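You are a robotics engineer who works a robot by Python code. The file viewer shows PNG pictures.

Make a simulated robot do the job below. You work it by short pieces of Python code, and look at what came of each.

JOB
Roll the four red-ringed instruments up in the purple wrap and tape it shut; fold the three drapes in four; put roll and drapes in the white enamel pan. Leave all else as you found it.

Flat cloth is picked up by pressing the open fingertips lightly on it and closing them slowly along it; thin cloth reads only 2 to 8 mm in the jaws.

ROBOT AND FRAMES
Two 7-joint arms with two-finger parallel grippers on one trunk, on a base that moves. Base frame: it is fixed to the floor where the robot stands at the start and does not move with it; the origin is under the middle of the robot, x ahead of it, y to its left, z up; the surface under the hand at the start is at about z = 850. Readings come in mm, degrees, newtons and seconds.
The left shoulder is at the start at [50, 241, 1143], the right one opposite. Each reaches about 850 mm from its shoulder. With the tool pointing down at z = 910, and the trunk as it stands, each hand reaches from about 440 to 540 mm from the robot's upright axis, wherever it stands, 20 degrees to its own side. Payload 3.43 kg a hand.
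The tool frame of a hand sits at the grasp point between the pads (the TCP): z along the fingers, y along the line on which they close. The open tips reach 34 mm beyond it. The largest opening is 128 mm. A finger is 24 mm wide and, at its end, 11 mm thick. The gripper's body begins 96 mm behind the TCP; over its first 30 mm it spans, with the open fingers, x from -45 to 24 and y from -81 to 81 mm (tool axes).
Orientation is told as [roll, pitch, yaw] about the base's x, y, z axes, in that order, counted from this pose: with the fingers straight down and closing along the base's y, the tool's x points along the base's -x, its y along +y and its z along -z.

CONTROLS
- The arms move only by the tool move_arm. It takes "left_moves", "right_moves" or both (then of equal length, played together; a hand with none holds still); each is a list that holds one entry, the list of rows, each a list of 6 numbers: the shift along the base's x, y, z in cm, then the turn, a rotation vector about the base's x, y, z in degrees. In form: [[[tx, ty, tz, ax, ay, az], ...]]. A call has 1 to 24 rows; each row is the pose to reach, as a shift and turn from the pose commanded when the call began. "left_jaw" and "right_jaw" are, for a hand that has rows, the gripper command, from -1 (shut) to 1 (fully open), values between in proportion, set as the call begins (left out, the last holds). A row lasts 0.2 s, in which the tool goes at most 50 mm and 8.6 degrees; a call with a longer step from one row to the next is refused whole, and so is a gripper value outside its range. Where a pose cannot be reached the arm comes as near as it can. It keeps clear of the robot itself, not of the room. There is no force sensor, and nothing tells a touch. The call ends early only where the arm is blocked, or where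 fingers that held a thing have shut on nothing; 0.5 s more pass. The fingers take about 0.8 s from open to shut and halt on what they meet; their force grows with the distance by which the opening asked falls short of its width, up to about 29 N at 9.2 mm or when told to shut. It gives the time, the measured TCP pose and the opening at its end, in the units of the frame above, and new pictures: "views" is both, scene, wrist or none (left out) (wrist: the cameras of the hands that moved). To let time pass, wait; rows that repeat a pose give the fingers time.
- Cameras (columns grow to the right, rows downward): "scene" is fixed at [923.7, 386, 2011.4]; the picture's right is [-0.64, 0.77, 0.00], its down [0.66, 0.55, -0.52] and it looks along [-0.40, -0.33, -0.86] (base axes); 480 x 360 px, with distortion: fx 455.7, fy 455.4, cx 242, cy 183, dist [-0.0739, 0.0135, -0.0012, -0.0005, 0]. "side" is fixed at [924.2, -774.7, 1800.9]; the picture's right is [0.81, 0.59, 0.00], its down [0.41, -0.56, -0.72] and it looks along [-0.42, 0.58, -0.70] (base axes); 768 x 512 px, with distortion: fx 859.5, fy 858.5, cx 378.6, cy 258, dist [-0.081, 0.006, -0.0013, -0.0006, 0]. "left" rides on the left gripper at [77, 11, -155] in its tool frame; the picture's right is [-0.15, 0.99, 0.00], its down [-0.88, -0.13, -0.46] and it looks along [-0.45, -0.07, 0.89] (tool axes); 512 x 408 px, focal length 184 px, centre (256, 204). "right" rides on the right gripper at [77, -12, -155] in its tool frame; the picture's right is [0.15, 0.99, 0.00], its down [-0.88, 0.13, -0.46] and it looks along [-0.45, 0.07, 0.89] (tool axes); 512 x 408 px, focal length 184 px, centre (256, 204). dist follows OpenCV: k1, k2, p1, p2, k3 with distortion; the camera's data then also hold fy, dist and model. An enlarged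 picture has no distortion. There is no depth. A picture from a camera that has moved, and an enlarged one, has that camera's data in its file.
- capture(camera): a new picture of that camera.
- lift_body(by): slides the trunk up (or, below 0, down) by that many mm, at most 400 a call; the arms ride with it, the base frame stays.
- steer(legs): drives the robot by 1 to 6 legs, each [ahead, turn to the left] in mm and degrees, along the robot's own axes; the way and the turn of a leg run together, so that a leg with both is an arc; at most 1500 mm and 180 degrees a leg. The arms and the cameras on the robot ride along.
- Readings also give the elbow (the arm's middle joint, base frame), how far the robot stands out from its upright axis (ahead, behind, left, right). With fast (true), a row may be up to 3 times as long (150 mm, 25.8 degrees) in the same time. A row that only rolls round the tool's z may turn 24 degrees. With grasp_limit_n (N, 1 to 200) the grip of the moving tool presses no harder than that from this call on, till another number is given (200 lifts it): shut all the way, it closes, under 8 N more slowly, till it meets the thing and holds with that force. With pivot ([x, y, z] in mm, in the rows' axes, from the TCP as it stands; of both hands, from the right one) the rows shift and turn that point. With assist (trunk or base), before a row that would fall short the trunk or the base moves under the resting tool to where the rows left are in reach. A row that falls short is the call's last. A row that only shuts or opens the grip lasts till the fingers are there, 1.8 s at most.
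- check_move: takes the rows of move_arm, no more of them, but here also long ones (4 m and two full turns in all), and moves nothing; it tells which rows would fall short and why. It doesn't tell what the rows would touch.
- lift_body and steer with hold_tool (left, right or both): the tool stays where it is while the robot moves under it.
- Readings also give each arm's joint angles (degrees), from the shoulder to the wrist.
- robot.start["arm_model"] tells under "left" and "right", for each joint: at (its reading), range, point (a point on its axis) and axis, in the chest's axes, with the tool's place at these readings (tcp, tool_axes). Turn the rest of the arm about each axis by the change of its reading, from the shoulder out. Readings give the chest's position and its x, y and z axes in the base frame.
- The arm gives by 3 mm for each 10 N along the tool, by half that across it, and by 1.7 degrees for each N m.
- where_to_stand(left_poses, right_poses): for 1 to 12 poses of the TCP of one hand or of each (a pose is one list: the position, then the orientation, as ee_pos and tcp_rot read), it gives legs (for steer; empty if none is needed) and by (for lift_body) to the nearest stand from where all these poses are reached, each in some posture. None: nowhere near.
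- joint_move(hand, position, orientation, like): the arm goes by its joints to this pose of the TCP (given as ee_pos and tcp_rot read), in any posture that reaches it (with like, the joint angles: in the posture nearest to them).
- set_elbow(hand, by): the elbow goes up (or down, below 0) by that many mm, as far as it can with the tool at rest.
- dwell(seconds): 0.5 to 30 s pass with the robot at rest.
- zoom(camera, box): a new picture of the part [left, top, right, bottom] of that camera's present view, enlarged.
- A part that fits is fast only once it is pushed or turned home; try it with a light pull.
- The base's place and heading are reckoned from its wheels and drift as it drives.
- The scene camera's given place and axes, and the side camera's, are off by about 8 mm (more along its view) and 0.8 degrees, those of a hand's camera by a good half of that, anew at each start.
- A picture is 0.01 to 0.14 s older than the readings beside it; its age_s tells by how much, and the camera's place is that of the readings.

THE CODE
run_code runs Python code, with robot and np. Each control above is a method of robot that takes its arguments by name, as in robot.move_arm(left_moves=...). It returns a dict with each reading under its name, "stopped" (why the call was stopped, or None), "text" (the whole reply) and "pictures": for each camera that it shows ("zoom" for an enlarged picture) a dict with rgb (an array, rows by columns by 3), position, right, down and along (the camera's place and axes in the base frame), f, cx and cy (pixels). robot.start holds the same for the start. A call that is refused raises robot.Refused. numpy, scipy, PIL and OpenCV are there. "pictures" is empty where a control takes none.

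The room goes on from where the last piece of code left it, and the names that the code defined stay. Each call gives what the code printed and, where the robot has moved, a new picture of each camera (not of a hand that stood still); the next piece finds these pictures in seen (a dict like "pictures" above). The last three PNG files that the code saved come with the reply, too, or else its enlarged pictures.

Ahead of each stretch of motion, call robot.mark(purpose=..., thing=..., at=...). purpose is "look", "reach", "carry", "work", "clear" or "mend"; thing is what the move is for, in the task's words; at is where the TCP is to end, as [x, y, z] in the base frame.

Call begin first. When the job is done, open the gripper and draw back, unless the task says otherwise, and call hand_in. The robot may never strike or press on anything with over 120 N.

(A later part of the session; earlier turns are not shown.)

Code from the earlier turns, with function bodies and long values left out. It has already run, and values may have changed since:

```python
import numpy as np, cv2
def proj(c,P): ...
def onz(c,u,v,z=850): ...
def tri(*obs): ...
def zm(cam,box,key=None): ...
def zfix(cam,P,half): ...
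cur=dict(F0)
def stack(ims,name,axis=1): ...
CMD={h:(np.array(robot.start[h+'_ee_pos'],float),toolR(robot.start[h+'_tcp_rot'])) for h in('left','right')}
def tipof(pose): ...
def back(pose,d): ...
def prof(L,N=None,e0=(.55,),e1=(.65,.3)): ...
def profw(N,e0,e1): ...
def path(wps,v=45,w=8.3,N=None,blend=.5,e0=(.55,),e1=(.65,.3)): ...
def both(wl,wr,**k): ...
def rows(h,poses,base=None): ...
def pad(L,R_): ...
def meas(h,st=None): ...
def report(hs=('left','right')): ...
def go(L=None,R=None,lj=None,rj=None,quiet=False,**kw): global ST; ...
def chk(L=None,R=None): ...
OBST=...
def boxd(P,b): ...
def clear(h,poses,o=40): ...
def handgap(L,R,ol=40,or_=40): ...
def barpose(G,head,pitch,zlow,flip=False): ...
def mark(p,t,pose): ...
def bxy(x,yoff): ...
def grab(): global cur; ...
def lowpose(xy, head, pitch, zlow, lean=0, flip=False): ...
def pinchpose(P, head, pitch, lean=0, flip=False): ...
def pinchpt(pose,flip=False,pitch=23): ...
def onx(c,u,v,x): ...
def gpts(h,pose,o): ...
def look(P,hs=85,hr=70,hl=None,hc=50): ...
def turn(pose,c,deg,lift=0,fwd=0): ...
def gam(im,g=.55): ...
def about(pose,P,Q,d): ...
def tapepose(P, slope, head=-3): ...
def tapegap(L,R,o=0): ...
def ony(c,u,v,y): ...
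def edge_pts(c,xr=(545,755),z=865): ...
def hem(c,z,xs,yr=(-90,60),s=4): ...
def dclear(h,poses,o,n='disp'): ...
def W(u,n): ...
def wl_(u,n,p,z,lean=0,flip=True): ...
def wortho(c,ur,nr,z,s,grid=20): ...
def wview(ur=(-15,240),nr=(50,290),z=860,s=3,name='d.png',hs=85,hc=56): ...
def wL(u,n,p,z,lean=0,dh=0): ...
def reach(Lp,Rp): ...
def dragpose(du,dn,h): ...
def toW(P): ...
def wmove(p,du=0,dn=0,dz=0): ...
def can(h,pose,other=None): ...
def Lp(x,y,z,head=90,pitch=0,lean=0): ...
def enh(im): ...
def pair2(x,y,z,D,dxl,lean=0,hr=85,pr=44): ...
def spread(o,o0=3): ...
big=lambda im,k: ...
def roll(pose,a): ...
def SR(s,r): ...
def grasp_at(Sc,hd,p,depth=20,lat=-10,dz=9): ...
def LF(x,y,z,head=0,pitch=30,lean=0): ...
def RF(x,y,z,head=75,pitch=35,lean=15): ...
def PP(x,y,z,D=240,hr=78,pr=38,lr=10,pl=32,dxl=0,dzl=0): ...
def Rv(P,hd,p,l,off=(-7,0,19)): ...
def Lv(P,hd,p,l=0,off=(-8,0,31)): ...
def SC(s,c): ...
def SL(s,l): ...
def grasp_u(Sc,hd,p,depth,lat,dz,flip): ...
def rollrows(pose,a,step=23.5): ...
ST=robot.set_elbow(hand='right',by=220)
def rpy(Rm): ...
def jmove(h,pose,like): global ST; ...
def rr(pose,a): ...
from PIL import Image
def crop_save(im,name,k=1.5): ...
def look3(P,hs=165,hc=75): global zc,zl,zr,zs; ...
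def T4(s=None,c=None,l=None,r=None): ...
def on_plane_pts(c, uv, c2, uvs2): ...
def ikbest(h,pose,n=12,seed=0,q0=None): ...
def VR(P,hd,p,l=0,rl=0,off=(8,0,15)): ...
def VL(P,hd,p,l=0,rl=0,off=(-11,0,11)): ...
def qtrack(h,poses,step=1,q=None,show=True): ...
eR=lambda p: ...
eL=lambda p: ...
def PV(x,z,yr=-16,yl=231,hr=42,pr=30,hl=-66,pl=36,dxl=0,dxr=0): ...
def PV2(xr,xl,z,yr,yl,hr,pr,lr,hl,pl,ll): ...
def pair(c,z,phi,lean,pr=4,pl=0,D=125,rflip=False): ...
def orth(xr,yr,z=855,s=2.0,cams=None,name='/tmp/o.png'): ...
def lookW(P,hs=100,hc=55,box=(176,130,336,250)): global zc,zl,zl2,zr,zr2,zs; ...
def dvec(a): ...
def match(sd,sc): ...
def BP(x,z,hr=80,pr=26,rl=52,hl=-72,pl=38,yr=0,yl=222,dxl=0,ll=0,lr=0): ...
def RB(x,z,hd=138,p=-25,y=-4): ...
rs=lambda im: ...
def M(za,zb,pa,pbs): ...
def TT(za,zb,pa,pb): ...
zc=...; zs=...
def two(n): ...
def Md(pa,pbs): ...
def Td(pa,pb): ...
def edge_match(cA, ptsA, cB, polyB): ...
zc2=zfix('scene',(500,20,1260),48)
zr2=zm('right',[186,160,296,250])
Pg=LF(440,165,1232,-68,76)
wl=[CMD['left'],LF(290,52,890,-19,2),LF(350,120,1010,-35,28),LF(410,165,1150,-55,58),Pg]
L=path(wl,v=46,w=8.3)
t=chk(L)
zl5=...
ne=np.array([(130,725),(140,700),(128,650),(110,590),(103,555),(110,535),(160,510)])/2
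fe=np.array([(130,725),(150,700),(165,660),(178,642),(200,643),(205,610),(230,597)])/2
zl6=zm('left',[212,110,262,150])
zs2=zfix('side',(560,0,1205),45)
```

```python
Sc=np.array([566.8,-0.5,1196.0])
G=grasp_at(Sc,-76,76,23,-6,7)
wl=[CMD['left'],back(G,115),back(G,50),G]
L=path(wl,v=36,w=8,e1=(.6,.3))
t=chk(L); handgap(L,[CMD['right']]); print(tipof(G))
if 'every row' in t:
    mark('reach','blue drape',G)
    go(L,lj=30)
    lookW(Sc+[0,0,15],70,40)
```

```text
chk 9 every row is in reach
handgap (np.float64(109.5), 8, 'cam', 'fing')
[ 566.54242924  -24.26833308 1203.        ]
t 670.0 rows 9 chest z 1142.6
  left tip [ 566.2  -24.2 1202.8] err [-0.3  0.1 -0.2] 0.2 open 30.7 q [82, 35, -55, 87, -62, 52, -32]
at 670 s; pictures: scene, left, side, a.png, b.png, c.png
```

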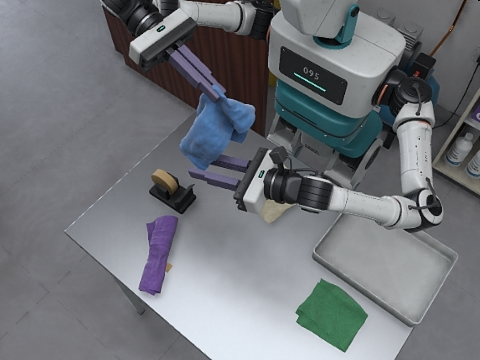

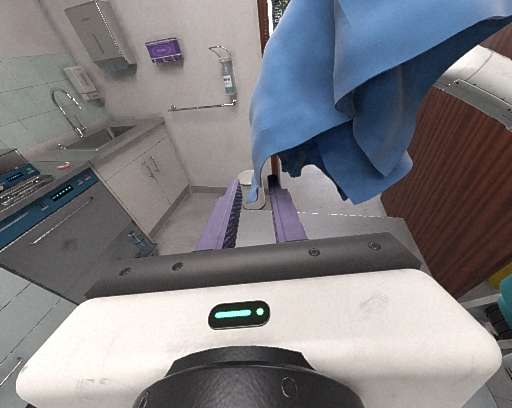

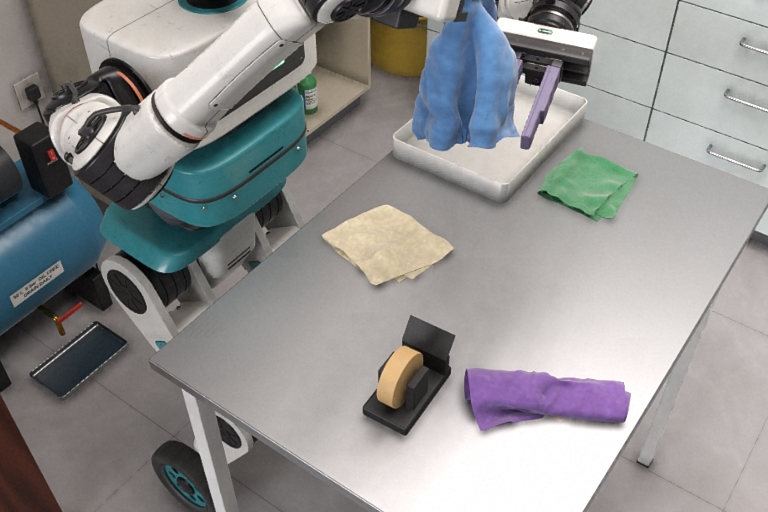

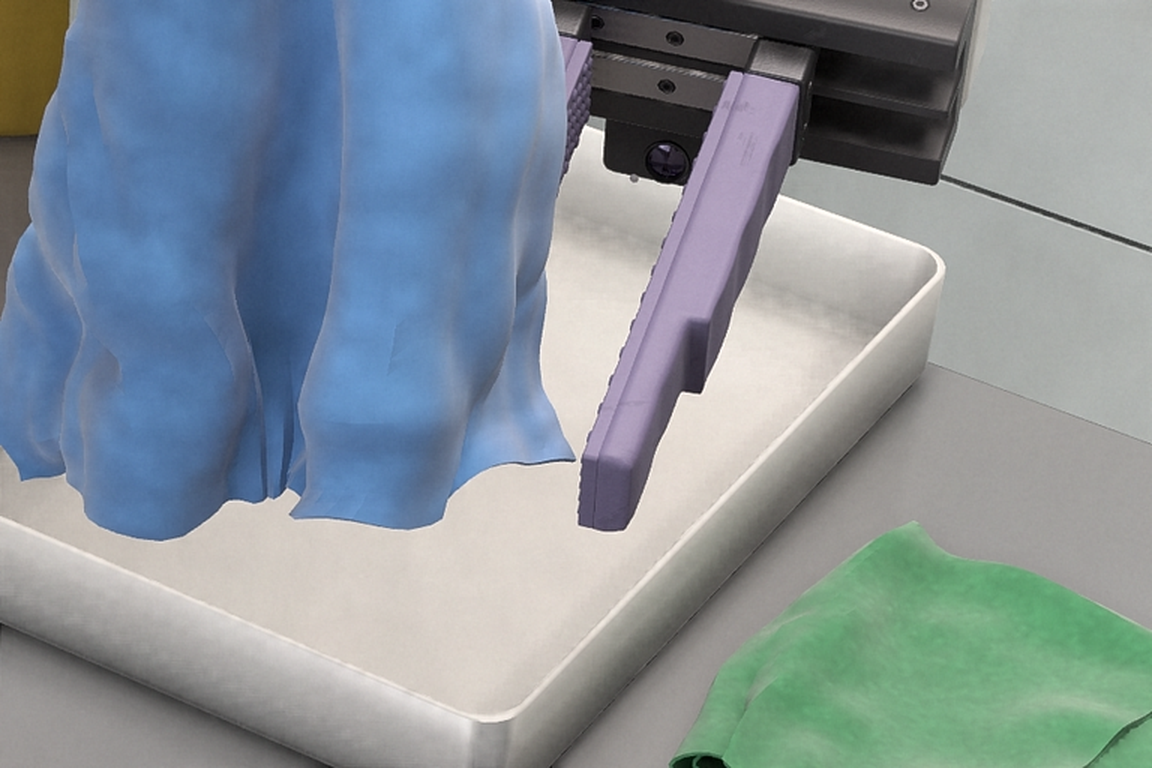

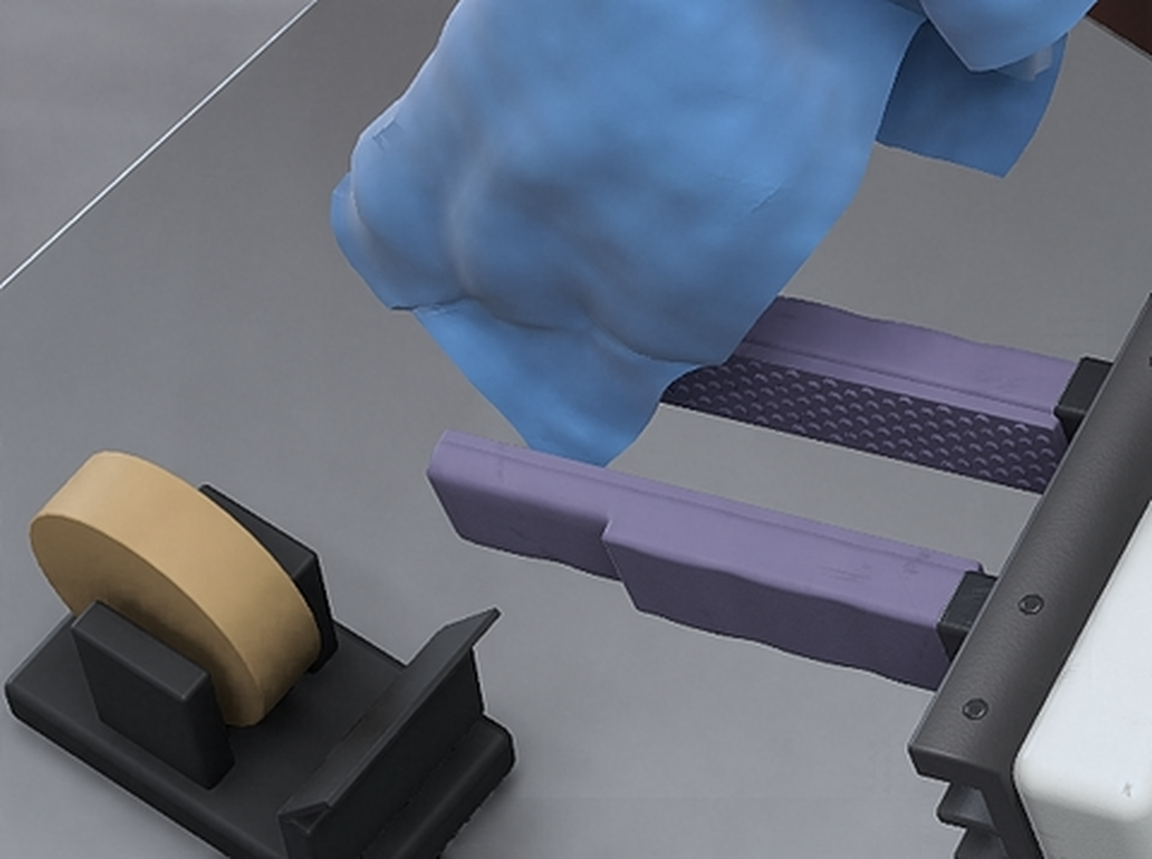

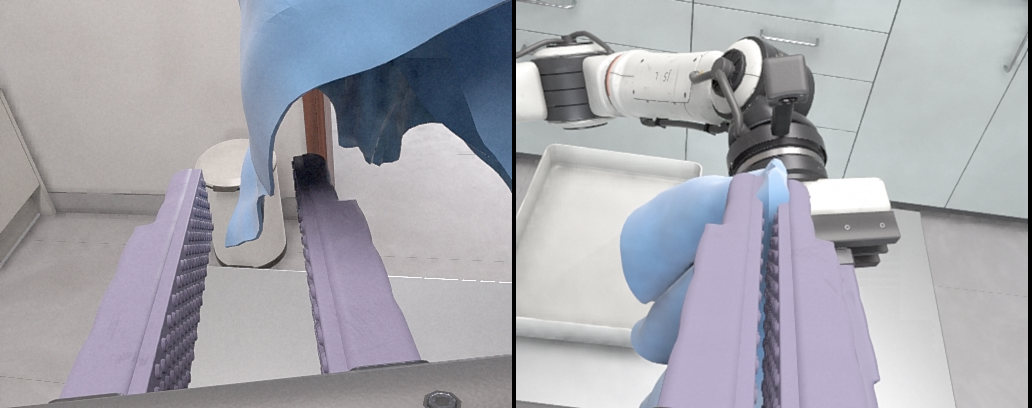

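```python
go(lj=0,grasp_limit_n=18)
lookW(Sc+[0,0,15],70,40)
```

```text
t 671.5 rows 1 chest z 1142.6
  left tip [ 566.4  -24.  1202.6] err [-0.1  0.3 -0.4] 0.2 open 2.2 q [82, 36, -55, 87, -62, 52, -32]
at 672 s; pictures: scene, left, side, a.png, b.png, c.png
```

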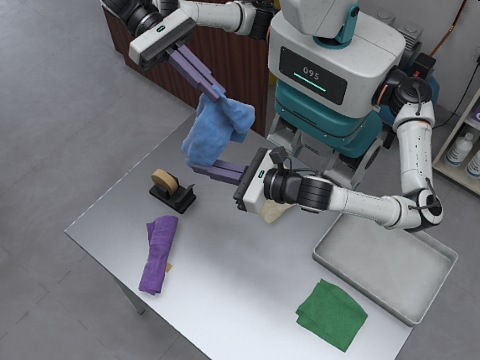

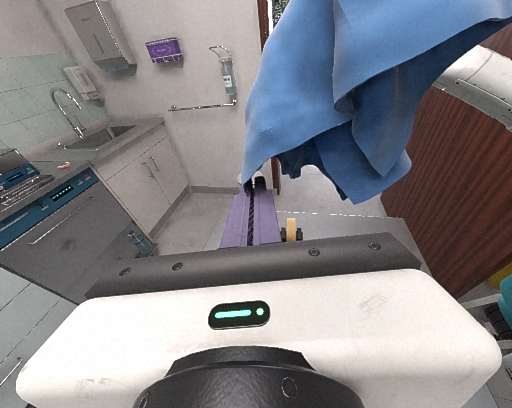

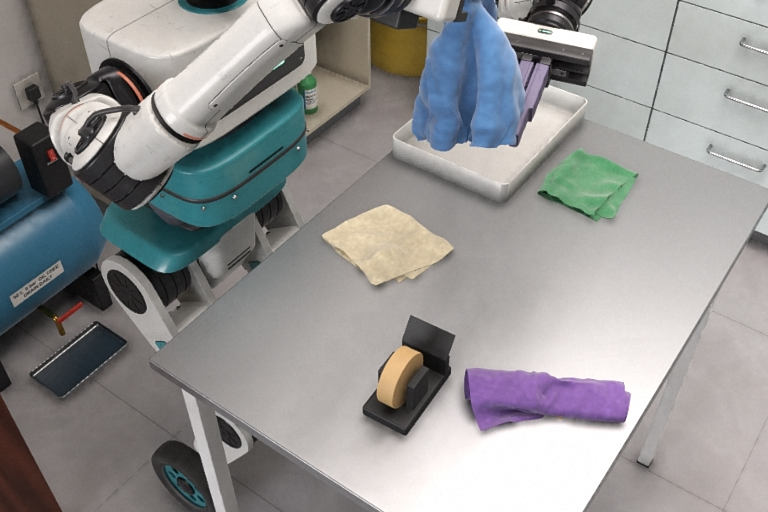

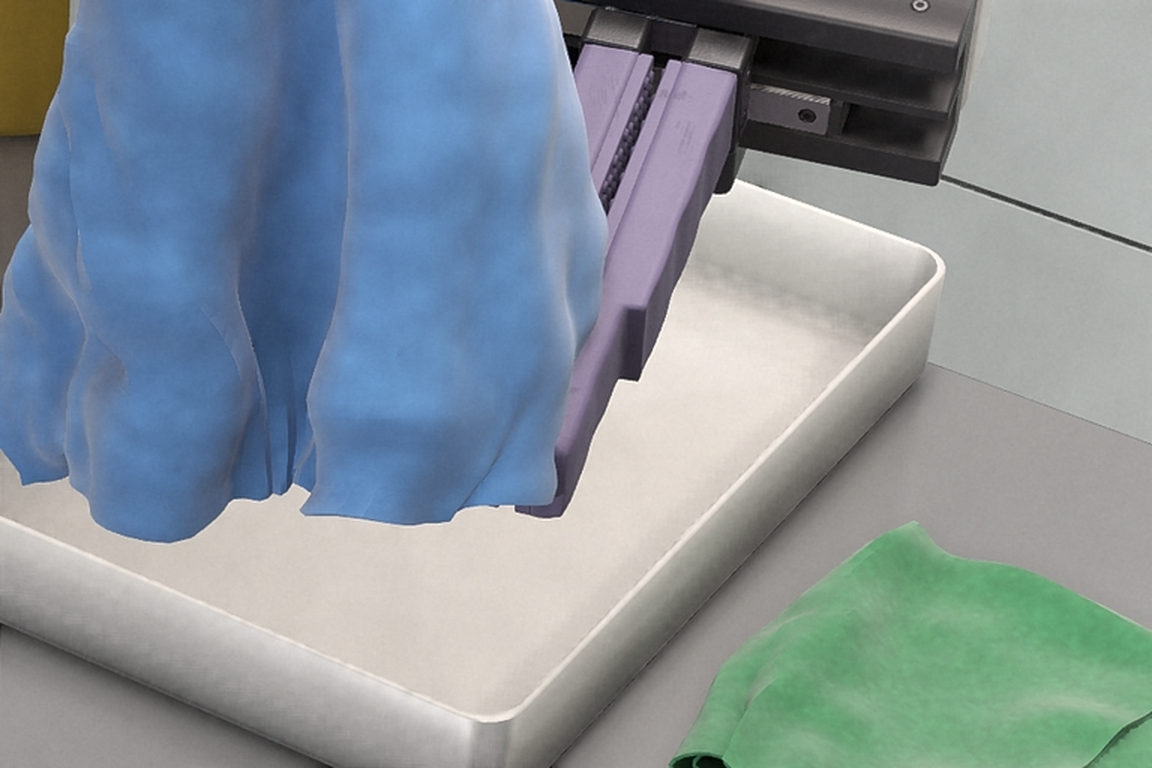

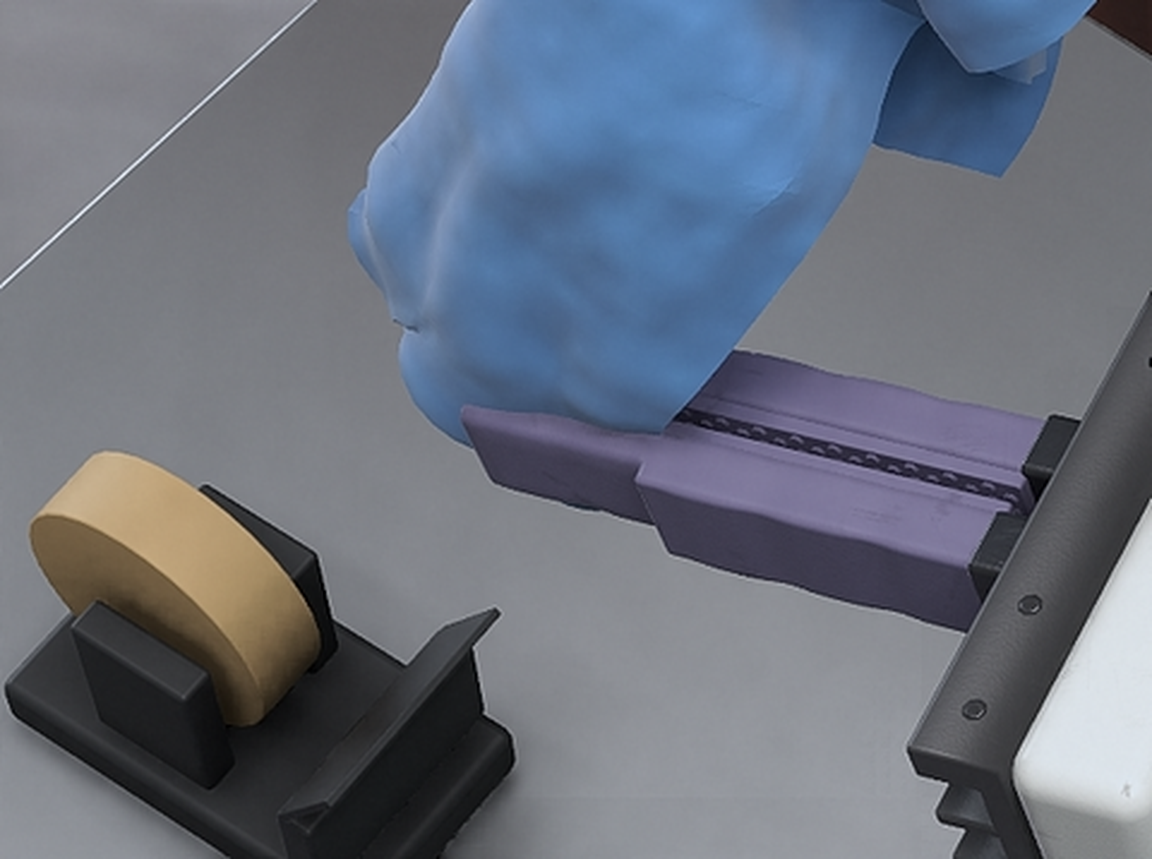

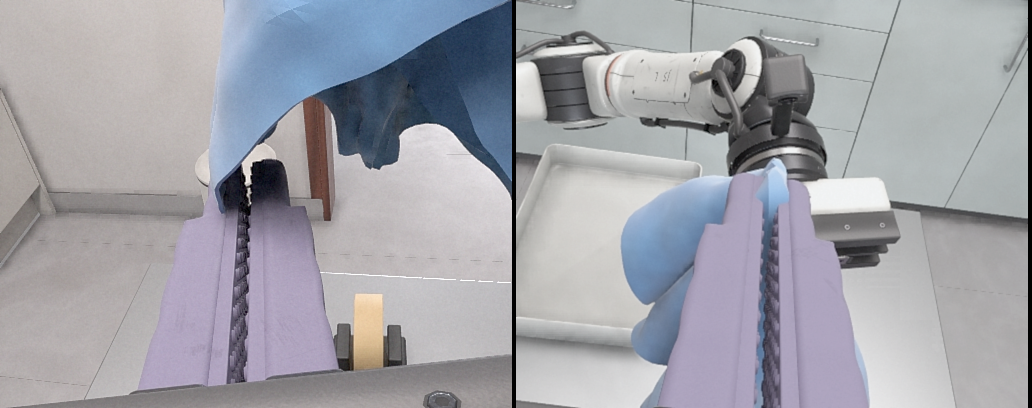

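```python
EL=LF(535,105,1308,-68,38); ER=RF(555,-5,1205,78,62,0)
wl=[CMD['left'],LF(550,60,1235,-73,62),EL]; wr=[CMD['right'],RF(525,-38,1310,84,66,0),ER]
L,R=both(wl,wr,v=32,w=7)
t=chk(L,R); handgap(L,R,3,4); qtrack('left',L,3); qtrack('right',R,3)
print([round(np.linalg.norm(tipof(a)-tipof(b))) for a,b in zip(L,R)])
Pr=RF(470,-70,1095,58,72,0)
R2=path([ER,RF(535,-60,1190,74,66,0),Pr],v=40); qtrack('right',R2,3,q=qtrack('right',R,show=False)); clear('right',R2,30)
```

```text
chk 8 every row is in reach
handgap (np.float64(84.5), 4, 'fing', 'fing')
   [85, 37, -55, 87, -62, 55, -30] 0.0 0.0 [307.0, 415.0, 1131.0]
   [102, 39, -58, 78, -63, 78, -23] 0.0 0.0 [295.0, 422.0, 1204.0]
   [120, 27, -65, 55, -66, 101, -22] 0.0 0.0 [293.0, 366.0, 1291.0]
   [122, 25, -66, 51, -67, 103, -23] 0.0 0.0 [291.0, 356.0, 1301.0]
   [114, 29, -65, 60, -42, 79, -36] 0.3 0.0 [303.0, -374.0, 1264.0]
   [107, 36, -68, 71, -45, 73, -36] 0.0 0.0 [297.0, -410.0, 1226.0]
   [102, 38, -72, 79, -51, 63, -34] 0.0 0.0 [300.0, -415.0, 1202.0]
   [102, 38, -72, 80, -52, 62, -34] 0.1 0.0 [301.0, -415.0, 1200.0]
[164, 133, 113, 102, 103, 121, 141, 152]
   [100, 42, -72, 85, -52, 60, -33] 0.0 0.0 [287.0, -436.0, 1191.0]
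   [92, 67, -78, 121, -67, 33, -16] 0.2 0.0 [187.0, -520.0, 1152.0]
   [92, 73, -84, 131, -85, 23, 1] 0.0 0.0 [160.0, -531.0, 1148.0]
right clear {}
at 672 s; pictures: scene, side
```

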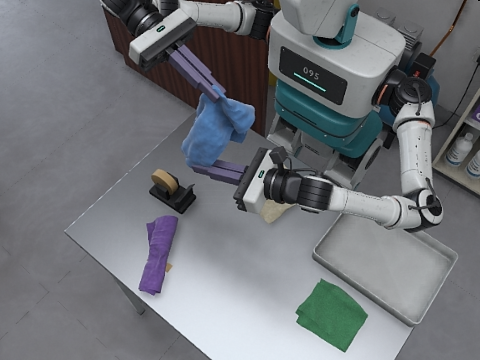

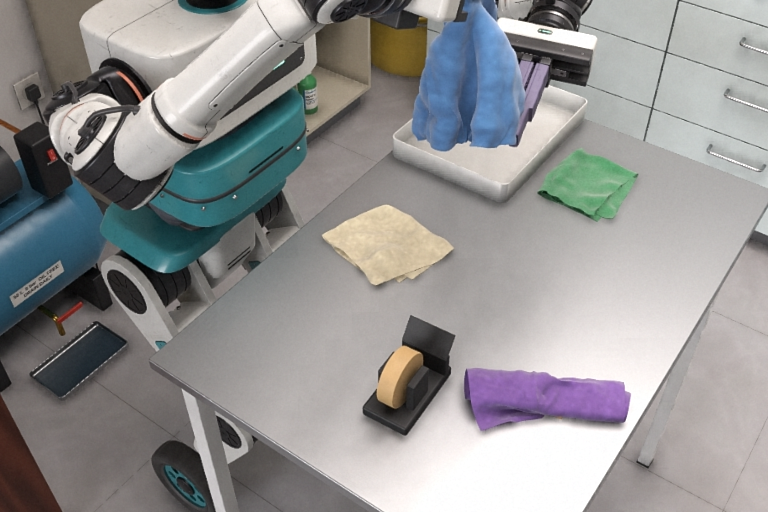

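```python
EL=LF(525,105,1302,-66,44); ER=RF(548,-8,1200,78,62,0)
wl=[CMD['left'],LF(545,62,1233,-72,64),EL]; wr=[CMD['right'],RF(522,-40,1308,84,66,0),ER]
L,R=both(wl,wr,v=32,w=7)
t=chk(L,R)
if 'every row' in t:
    mark('work','blue drape',EL)
    go(L,R)
    if ST['left_opening']>1.2:
        Pr=RF(480,-60,1095,58,72,0)
        R2=[ER,ER]+path([ER,RF(535,-62,1188,74,65,0),Pr],v=40)
        mark('reach','blue drape',Pr)
        go(R=R2,rj=30); robot.dwell(seconds=1.0)
    look3((525,100,1100),200,100)
    crop_save(gam(cur['right']['rgb'],.8),'/tmp/c.png',2)
```

```text
chk 8 every row is in reach
t 673.7 rows 8 chest z 1142.7
  left tip [ 524.8  103.  1297.9] err [ 0.  -2.2 -3.9] 0.6 open 1.9 q [117, 33, -62, 66, -66, 96, -16]
  right tip [ 546.1   -4.4 1204.8] err [-1.7  3.3  4.1] 1.4 open 3.0 q [101, 39, -72, 83, -51, 61, -34]
t 676.5 rows 8 chest z 1146.5
  right tip [ 480.1  -60.  1094.5] err [ 0.   0.  -0.5] 0.2 open 30.0 q [92, 70, -85, 129, -90, 23, 4]
at 681 s; pictures: scene, right, left, side, a.png, b.png, c.png
```

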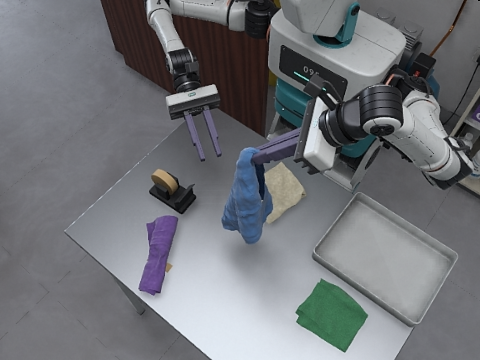

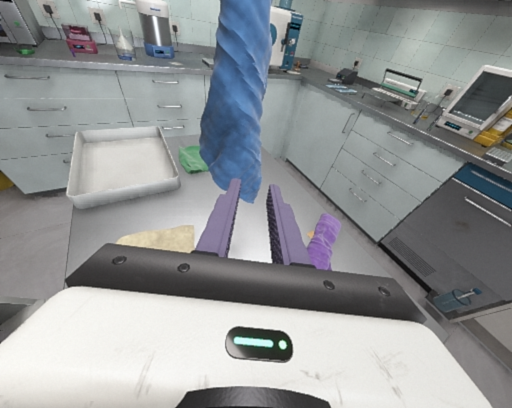

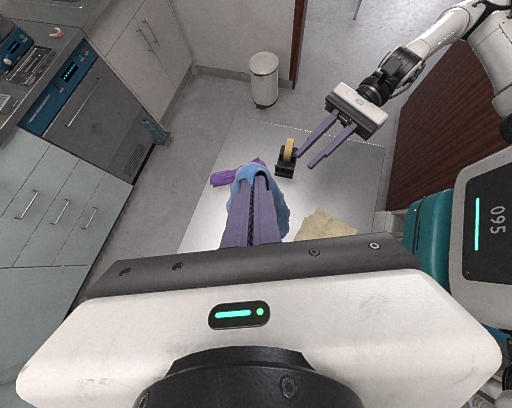

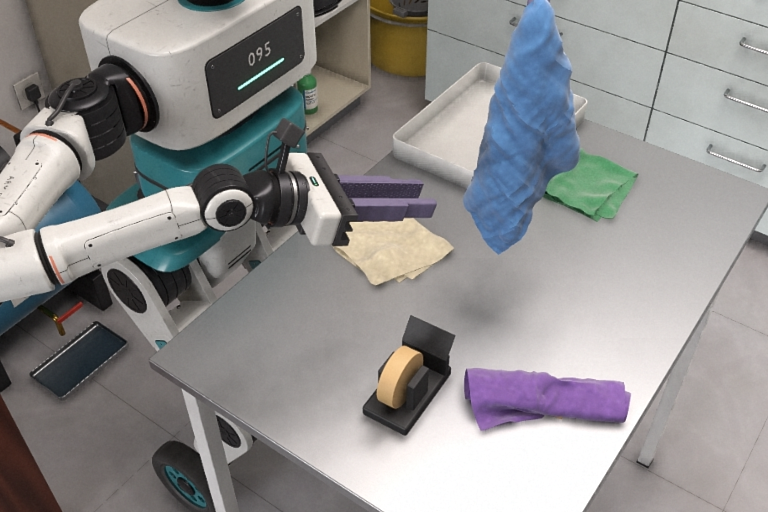

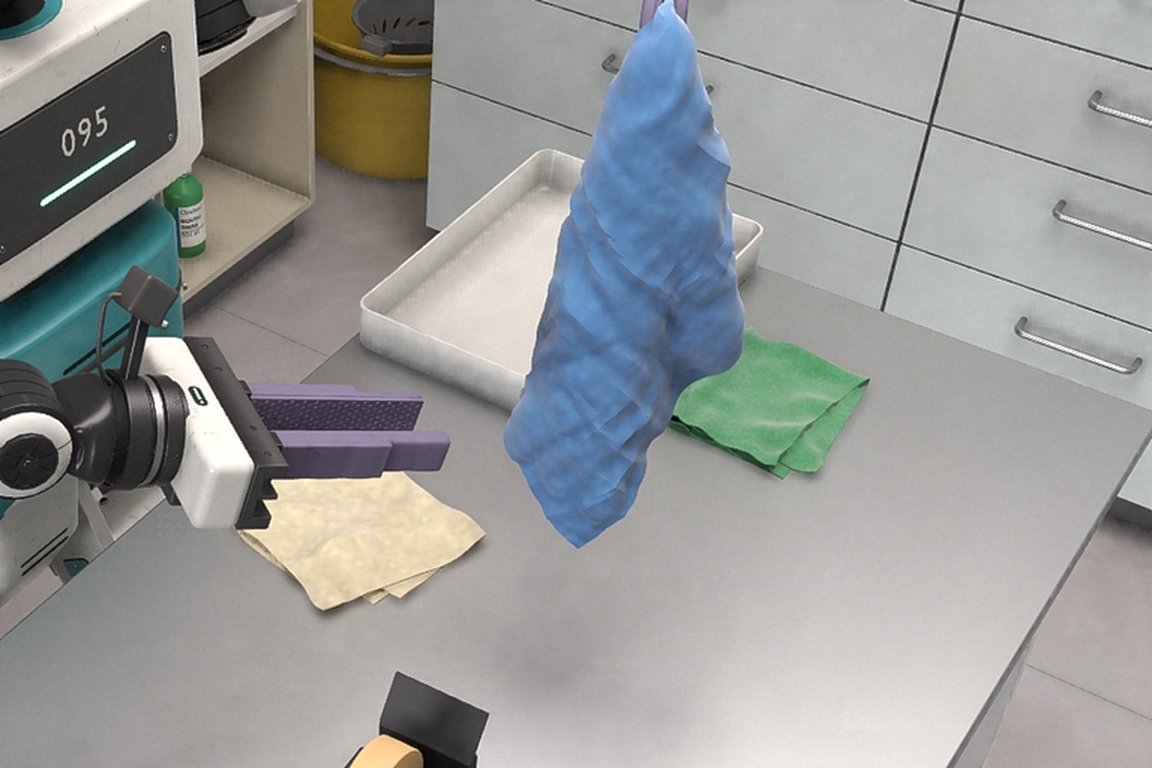

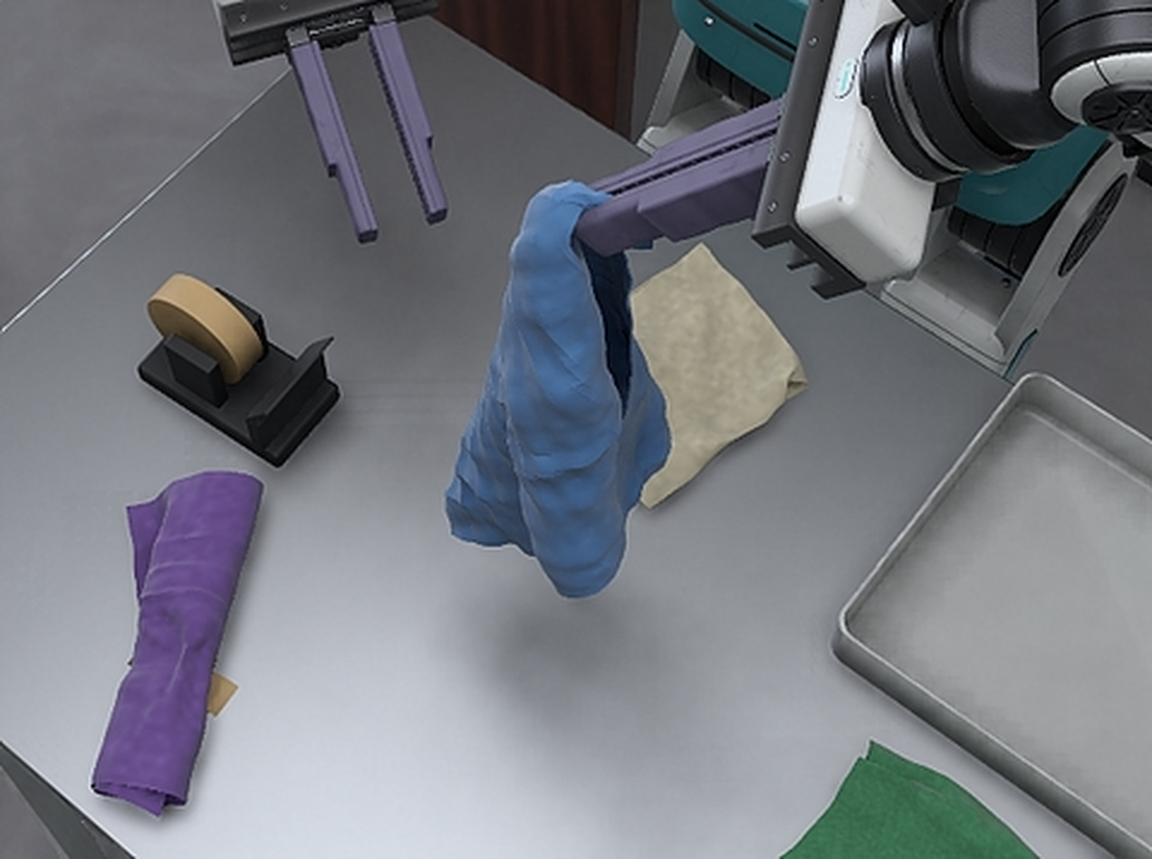

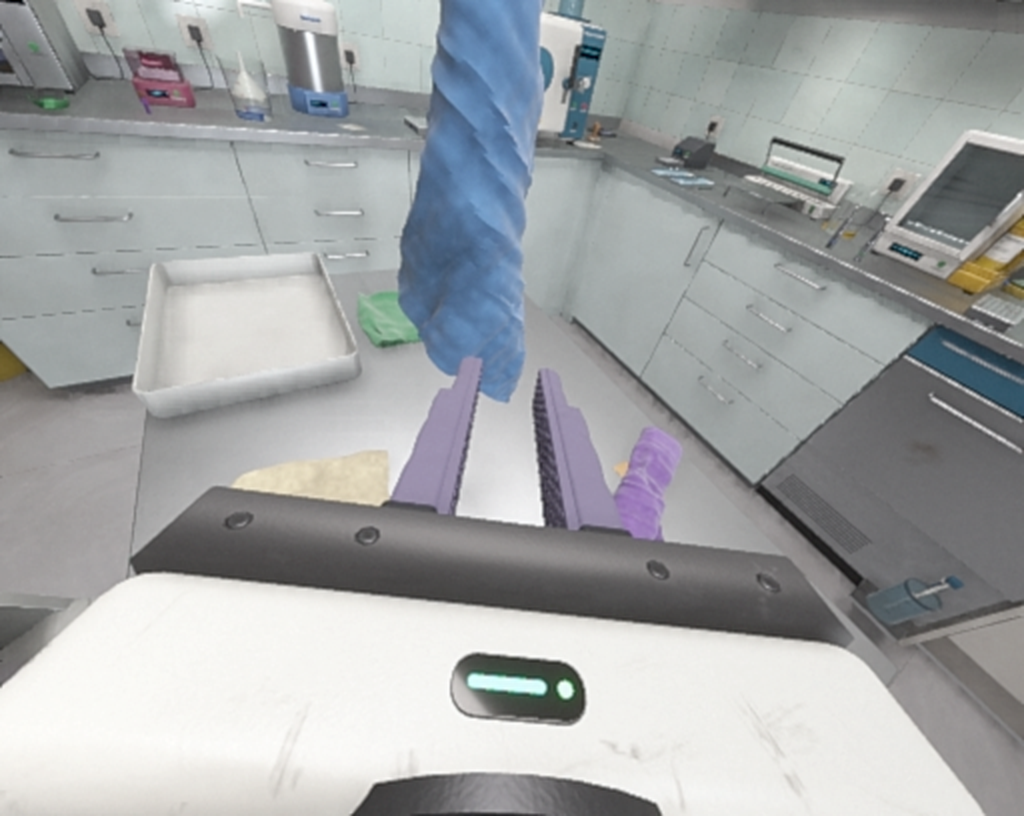

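```python
report()
print('low',T4(s=(580,547),r=(505/2,402/2)))
print(proj(zc,T4(s=(580,547),r=(505/2,402/2))[0])*2.4)
zc2=zfix('scene',(530,100,1210),55); crop_save(gam(zc2['rgb'],.6),'/tmp/b.png',2.4)
zl2=zm('left',[206,150,306,250]); zr2=zm('right',[150,40,330,220])
stack([gam(zl2['rgb'],.8),gam(zr2['rgb'],.8)],'/tmp/c.png'); crop_save(np.array(Image.open('/tmp/c.png')),'/tmp/c.png',1.7)
zs2=zfix('side',(530,100,1130),135); crop_save(zs2['rgb'],'/tmp/a.png',1.7)
```

```text
left tip [ 524.4  105.1 1301.4] err [-0.5  0.1 -0.6] 0.2 open 1.9 q [116, 34, -62, 67, -66, 95, -16]
  right tip [ 480.1  -60.  1094.5] err [ 0.   0.  -0.5] 0.2 open 30.0 q [92, 70, -85, 129, -90, 23, 4]
low (array([549.4,  32. , 964.5]), array([3.5, 3.5]))
[[457.11177179 502.4044955 ]]
at 681 s; pictures: b.png, c.png, a.png
```

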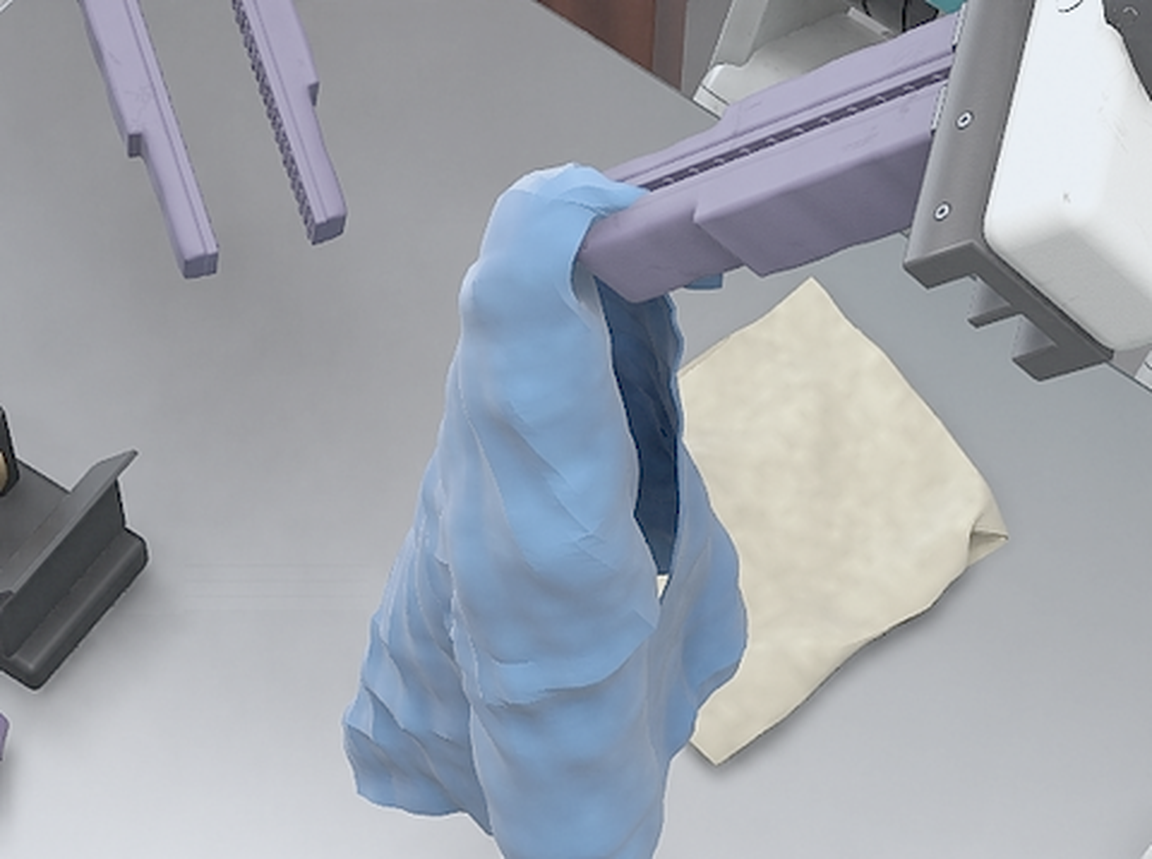

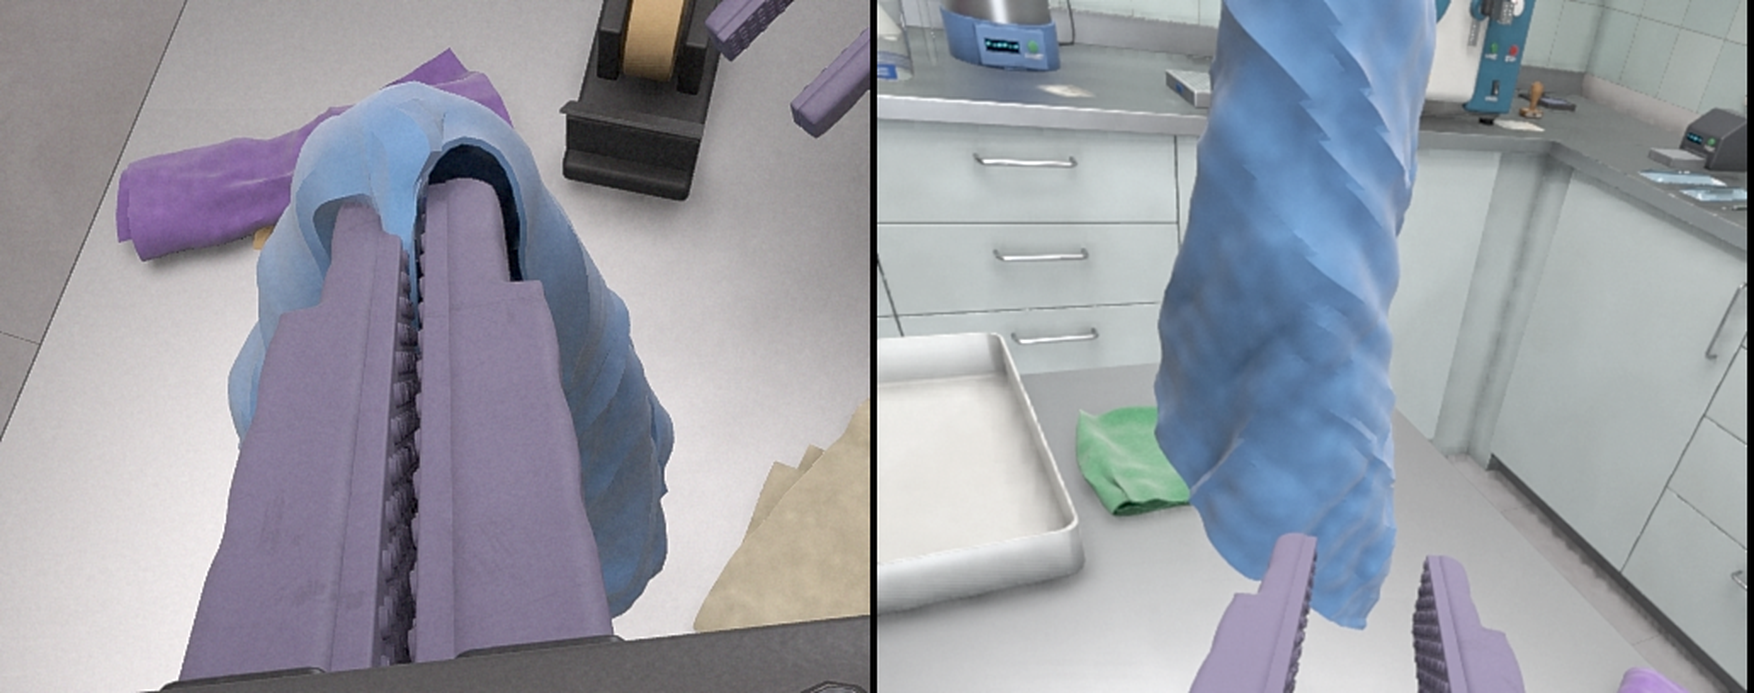

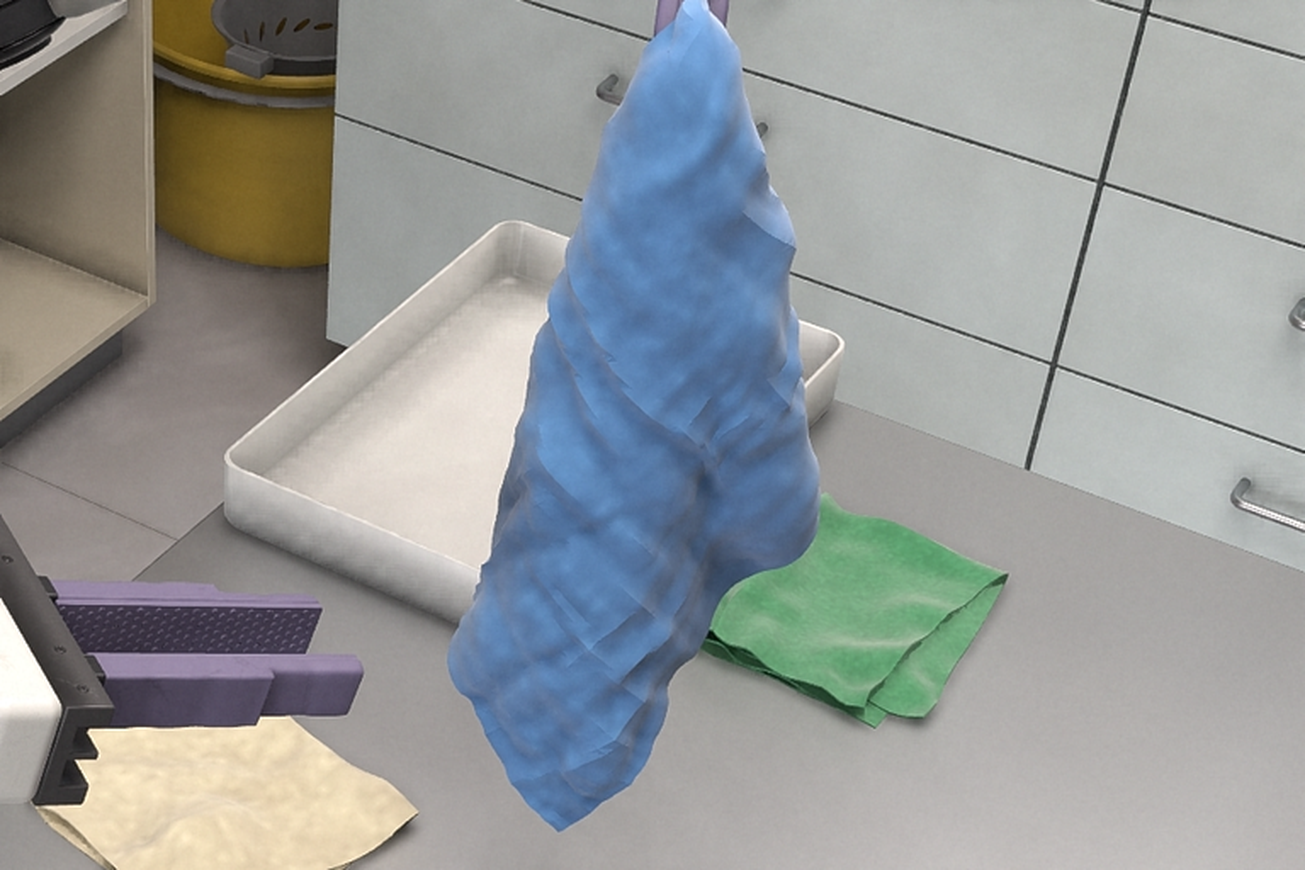

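```python
EL=LF(620,95,1305,12,47); Pr=RF(495,-15,1085,45,72,0)
L,R=both([CMD['left'],EL],[CMD['right'],Pr],v=30,w=6.5,e0=(.4,.75),e1=(.7,.45,.2))
chk(L,R); qtrack('left',L,4); qtrack('right',R,6); handgap(L,R,3,30)
```

```text
chk 15 every row is in reach
   [117, 33, -62, 67, -67, 95, -14] 0.1 0.0 [285.0, 397.0, 1274.0]
   [122, 33, -69, 76, -79, 88, 12] 0.0 0.0 [276.0, 394.0, 1290.0]
   [127, 26, -78, 76, -92, 89, 38] 0.0 0.0 [277.0, 358.0, 1320.0]
   [131, 13, -86, 65, -100, 95, 57] 0.0 0.0 [282.0, 291.0, 1344.0]
   [131, 10, -87, 61, -101, 96, 59] 0.1 0.0 [282.0, 275.0, 1346.0]
   [92, 70, -85, 129, -91, 23, 6] 0.1 0.0 [177.0, -525.0, 1149.0]
   [89, 64, -82, 133, -122, 29, 38] 0.0 0.0 [204.0, -511.0, 1143.0]
   [85, 57, -78, 135, -139, 41, 55] 0.2 0.0 [237.0, -489.0, 1130.0]
   [84, 56, -78, 135, -140, 43, 56] 0.0 0.0 [241.0, -486.0, 1128.0]
handgap (np.float64(214.5), 12, 'body', 'cam')
at 681 s; pictures: scene, side
```

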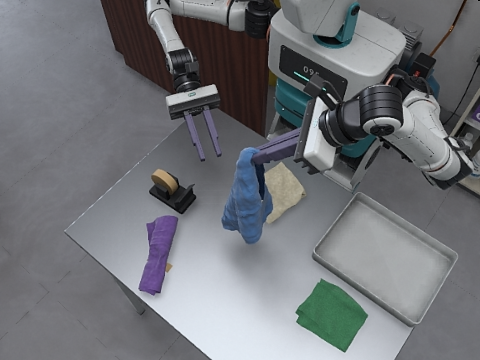

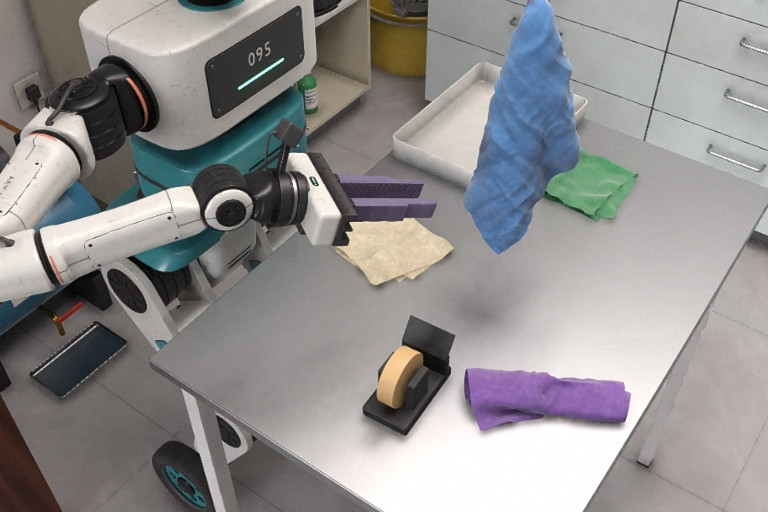

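```python
EL=LF(615,100,1305,20,49)
L=path([CMD['left'],EL],v=30,w=7.5,e0=(.4,.75),e1=(.7,.45,.2))
t=chk(L)
if 'every row' in t:
    mark('work','blue drape',EL)
    go(L); robot.dwell(seconds=1.0)
    look3((615,100,1100),150,85)
    u,v=proj(cur['right'],(615,100,1090))[0]
    zr2=zm('right',[u-90,v-72,u+90,v+72]); crop_save(gam(zr2['rgb'],.75),'/tmp/c.png',2)
```

```text
chk 14 every row is in reach
t 684.6 rows 14 chest z 1140.1
  left tip [ 614.6  100.2 1304.5] err [-0.5  0.2 -0.5] 0.1 open 1.9 q [132, 7, -89, 60, -104, 100, 66]
at 686 s; pictures: scene, left, side, a.png, b.png, c.png
```

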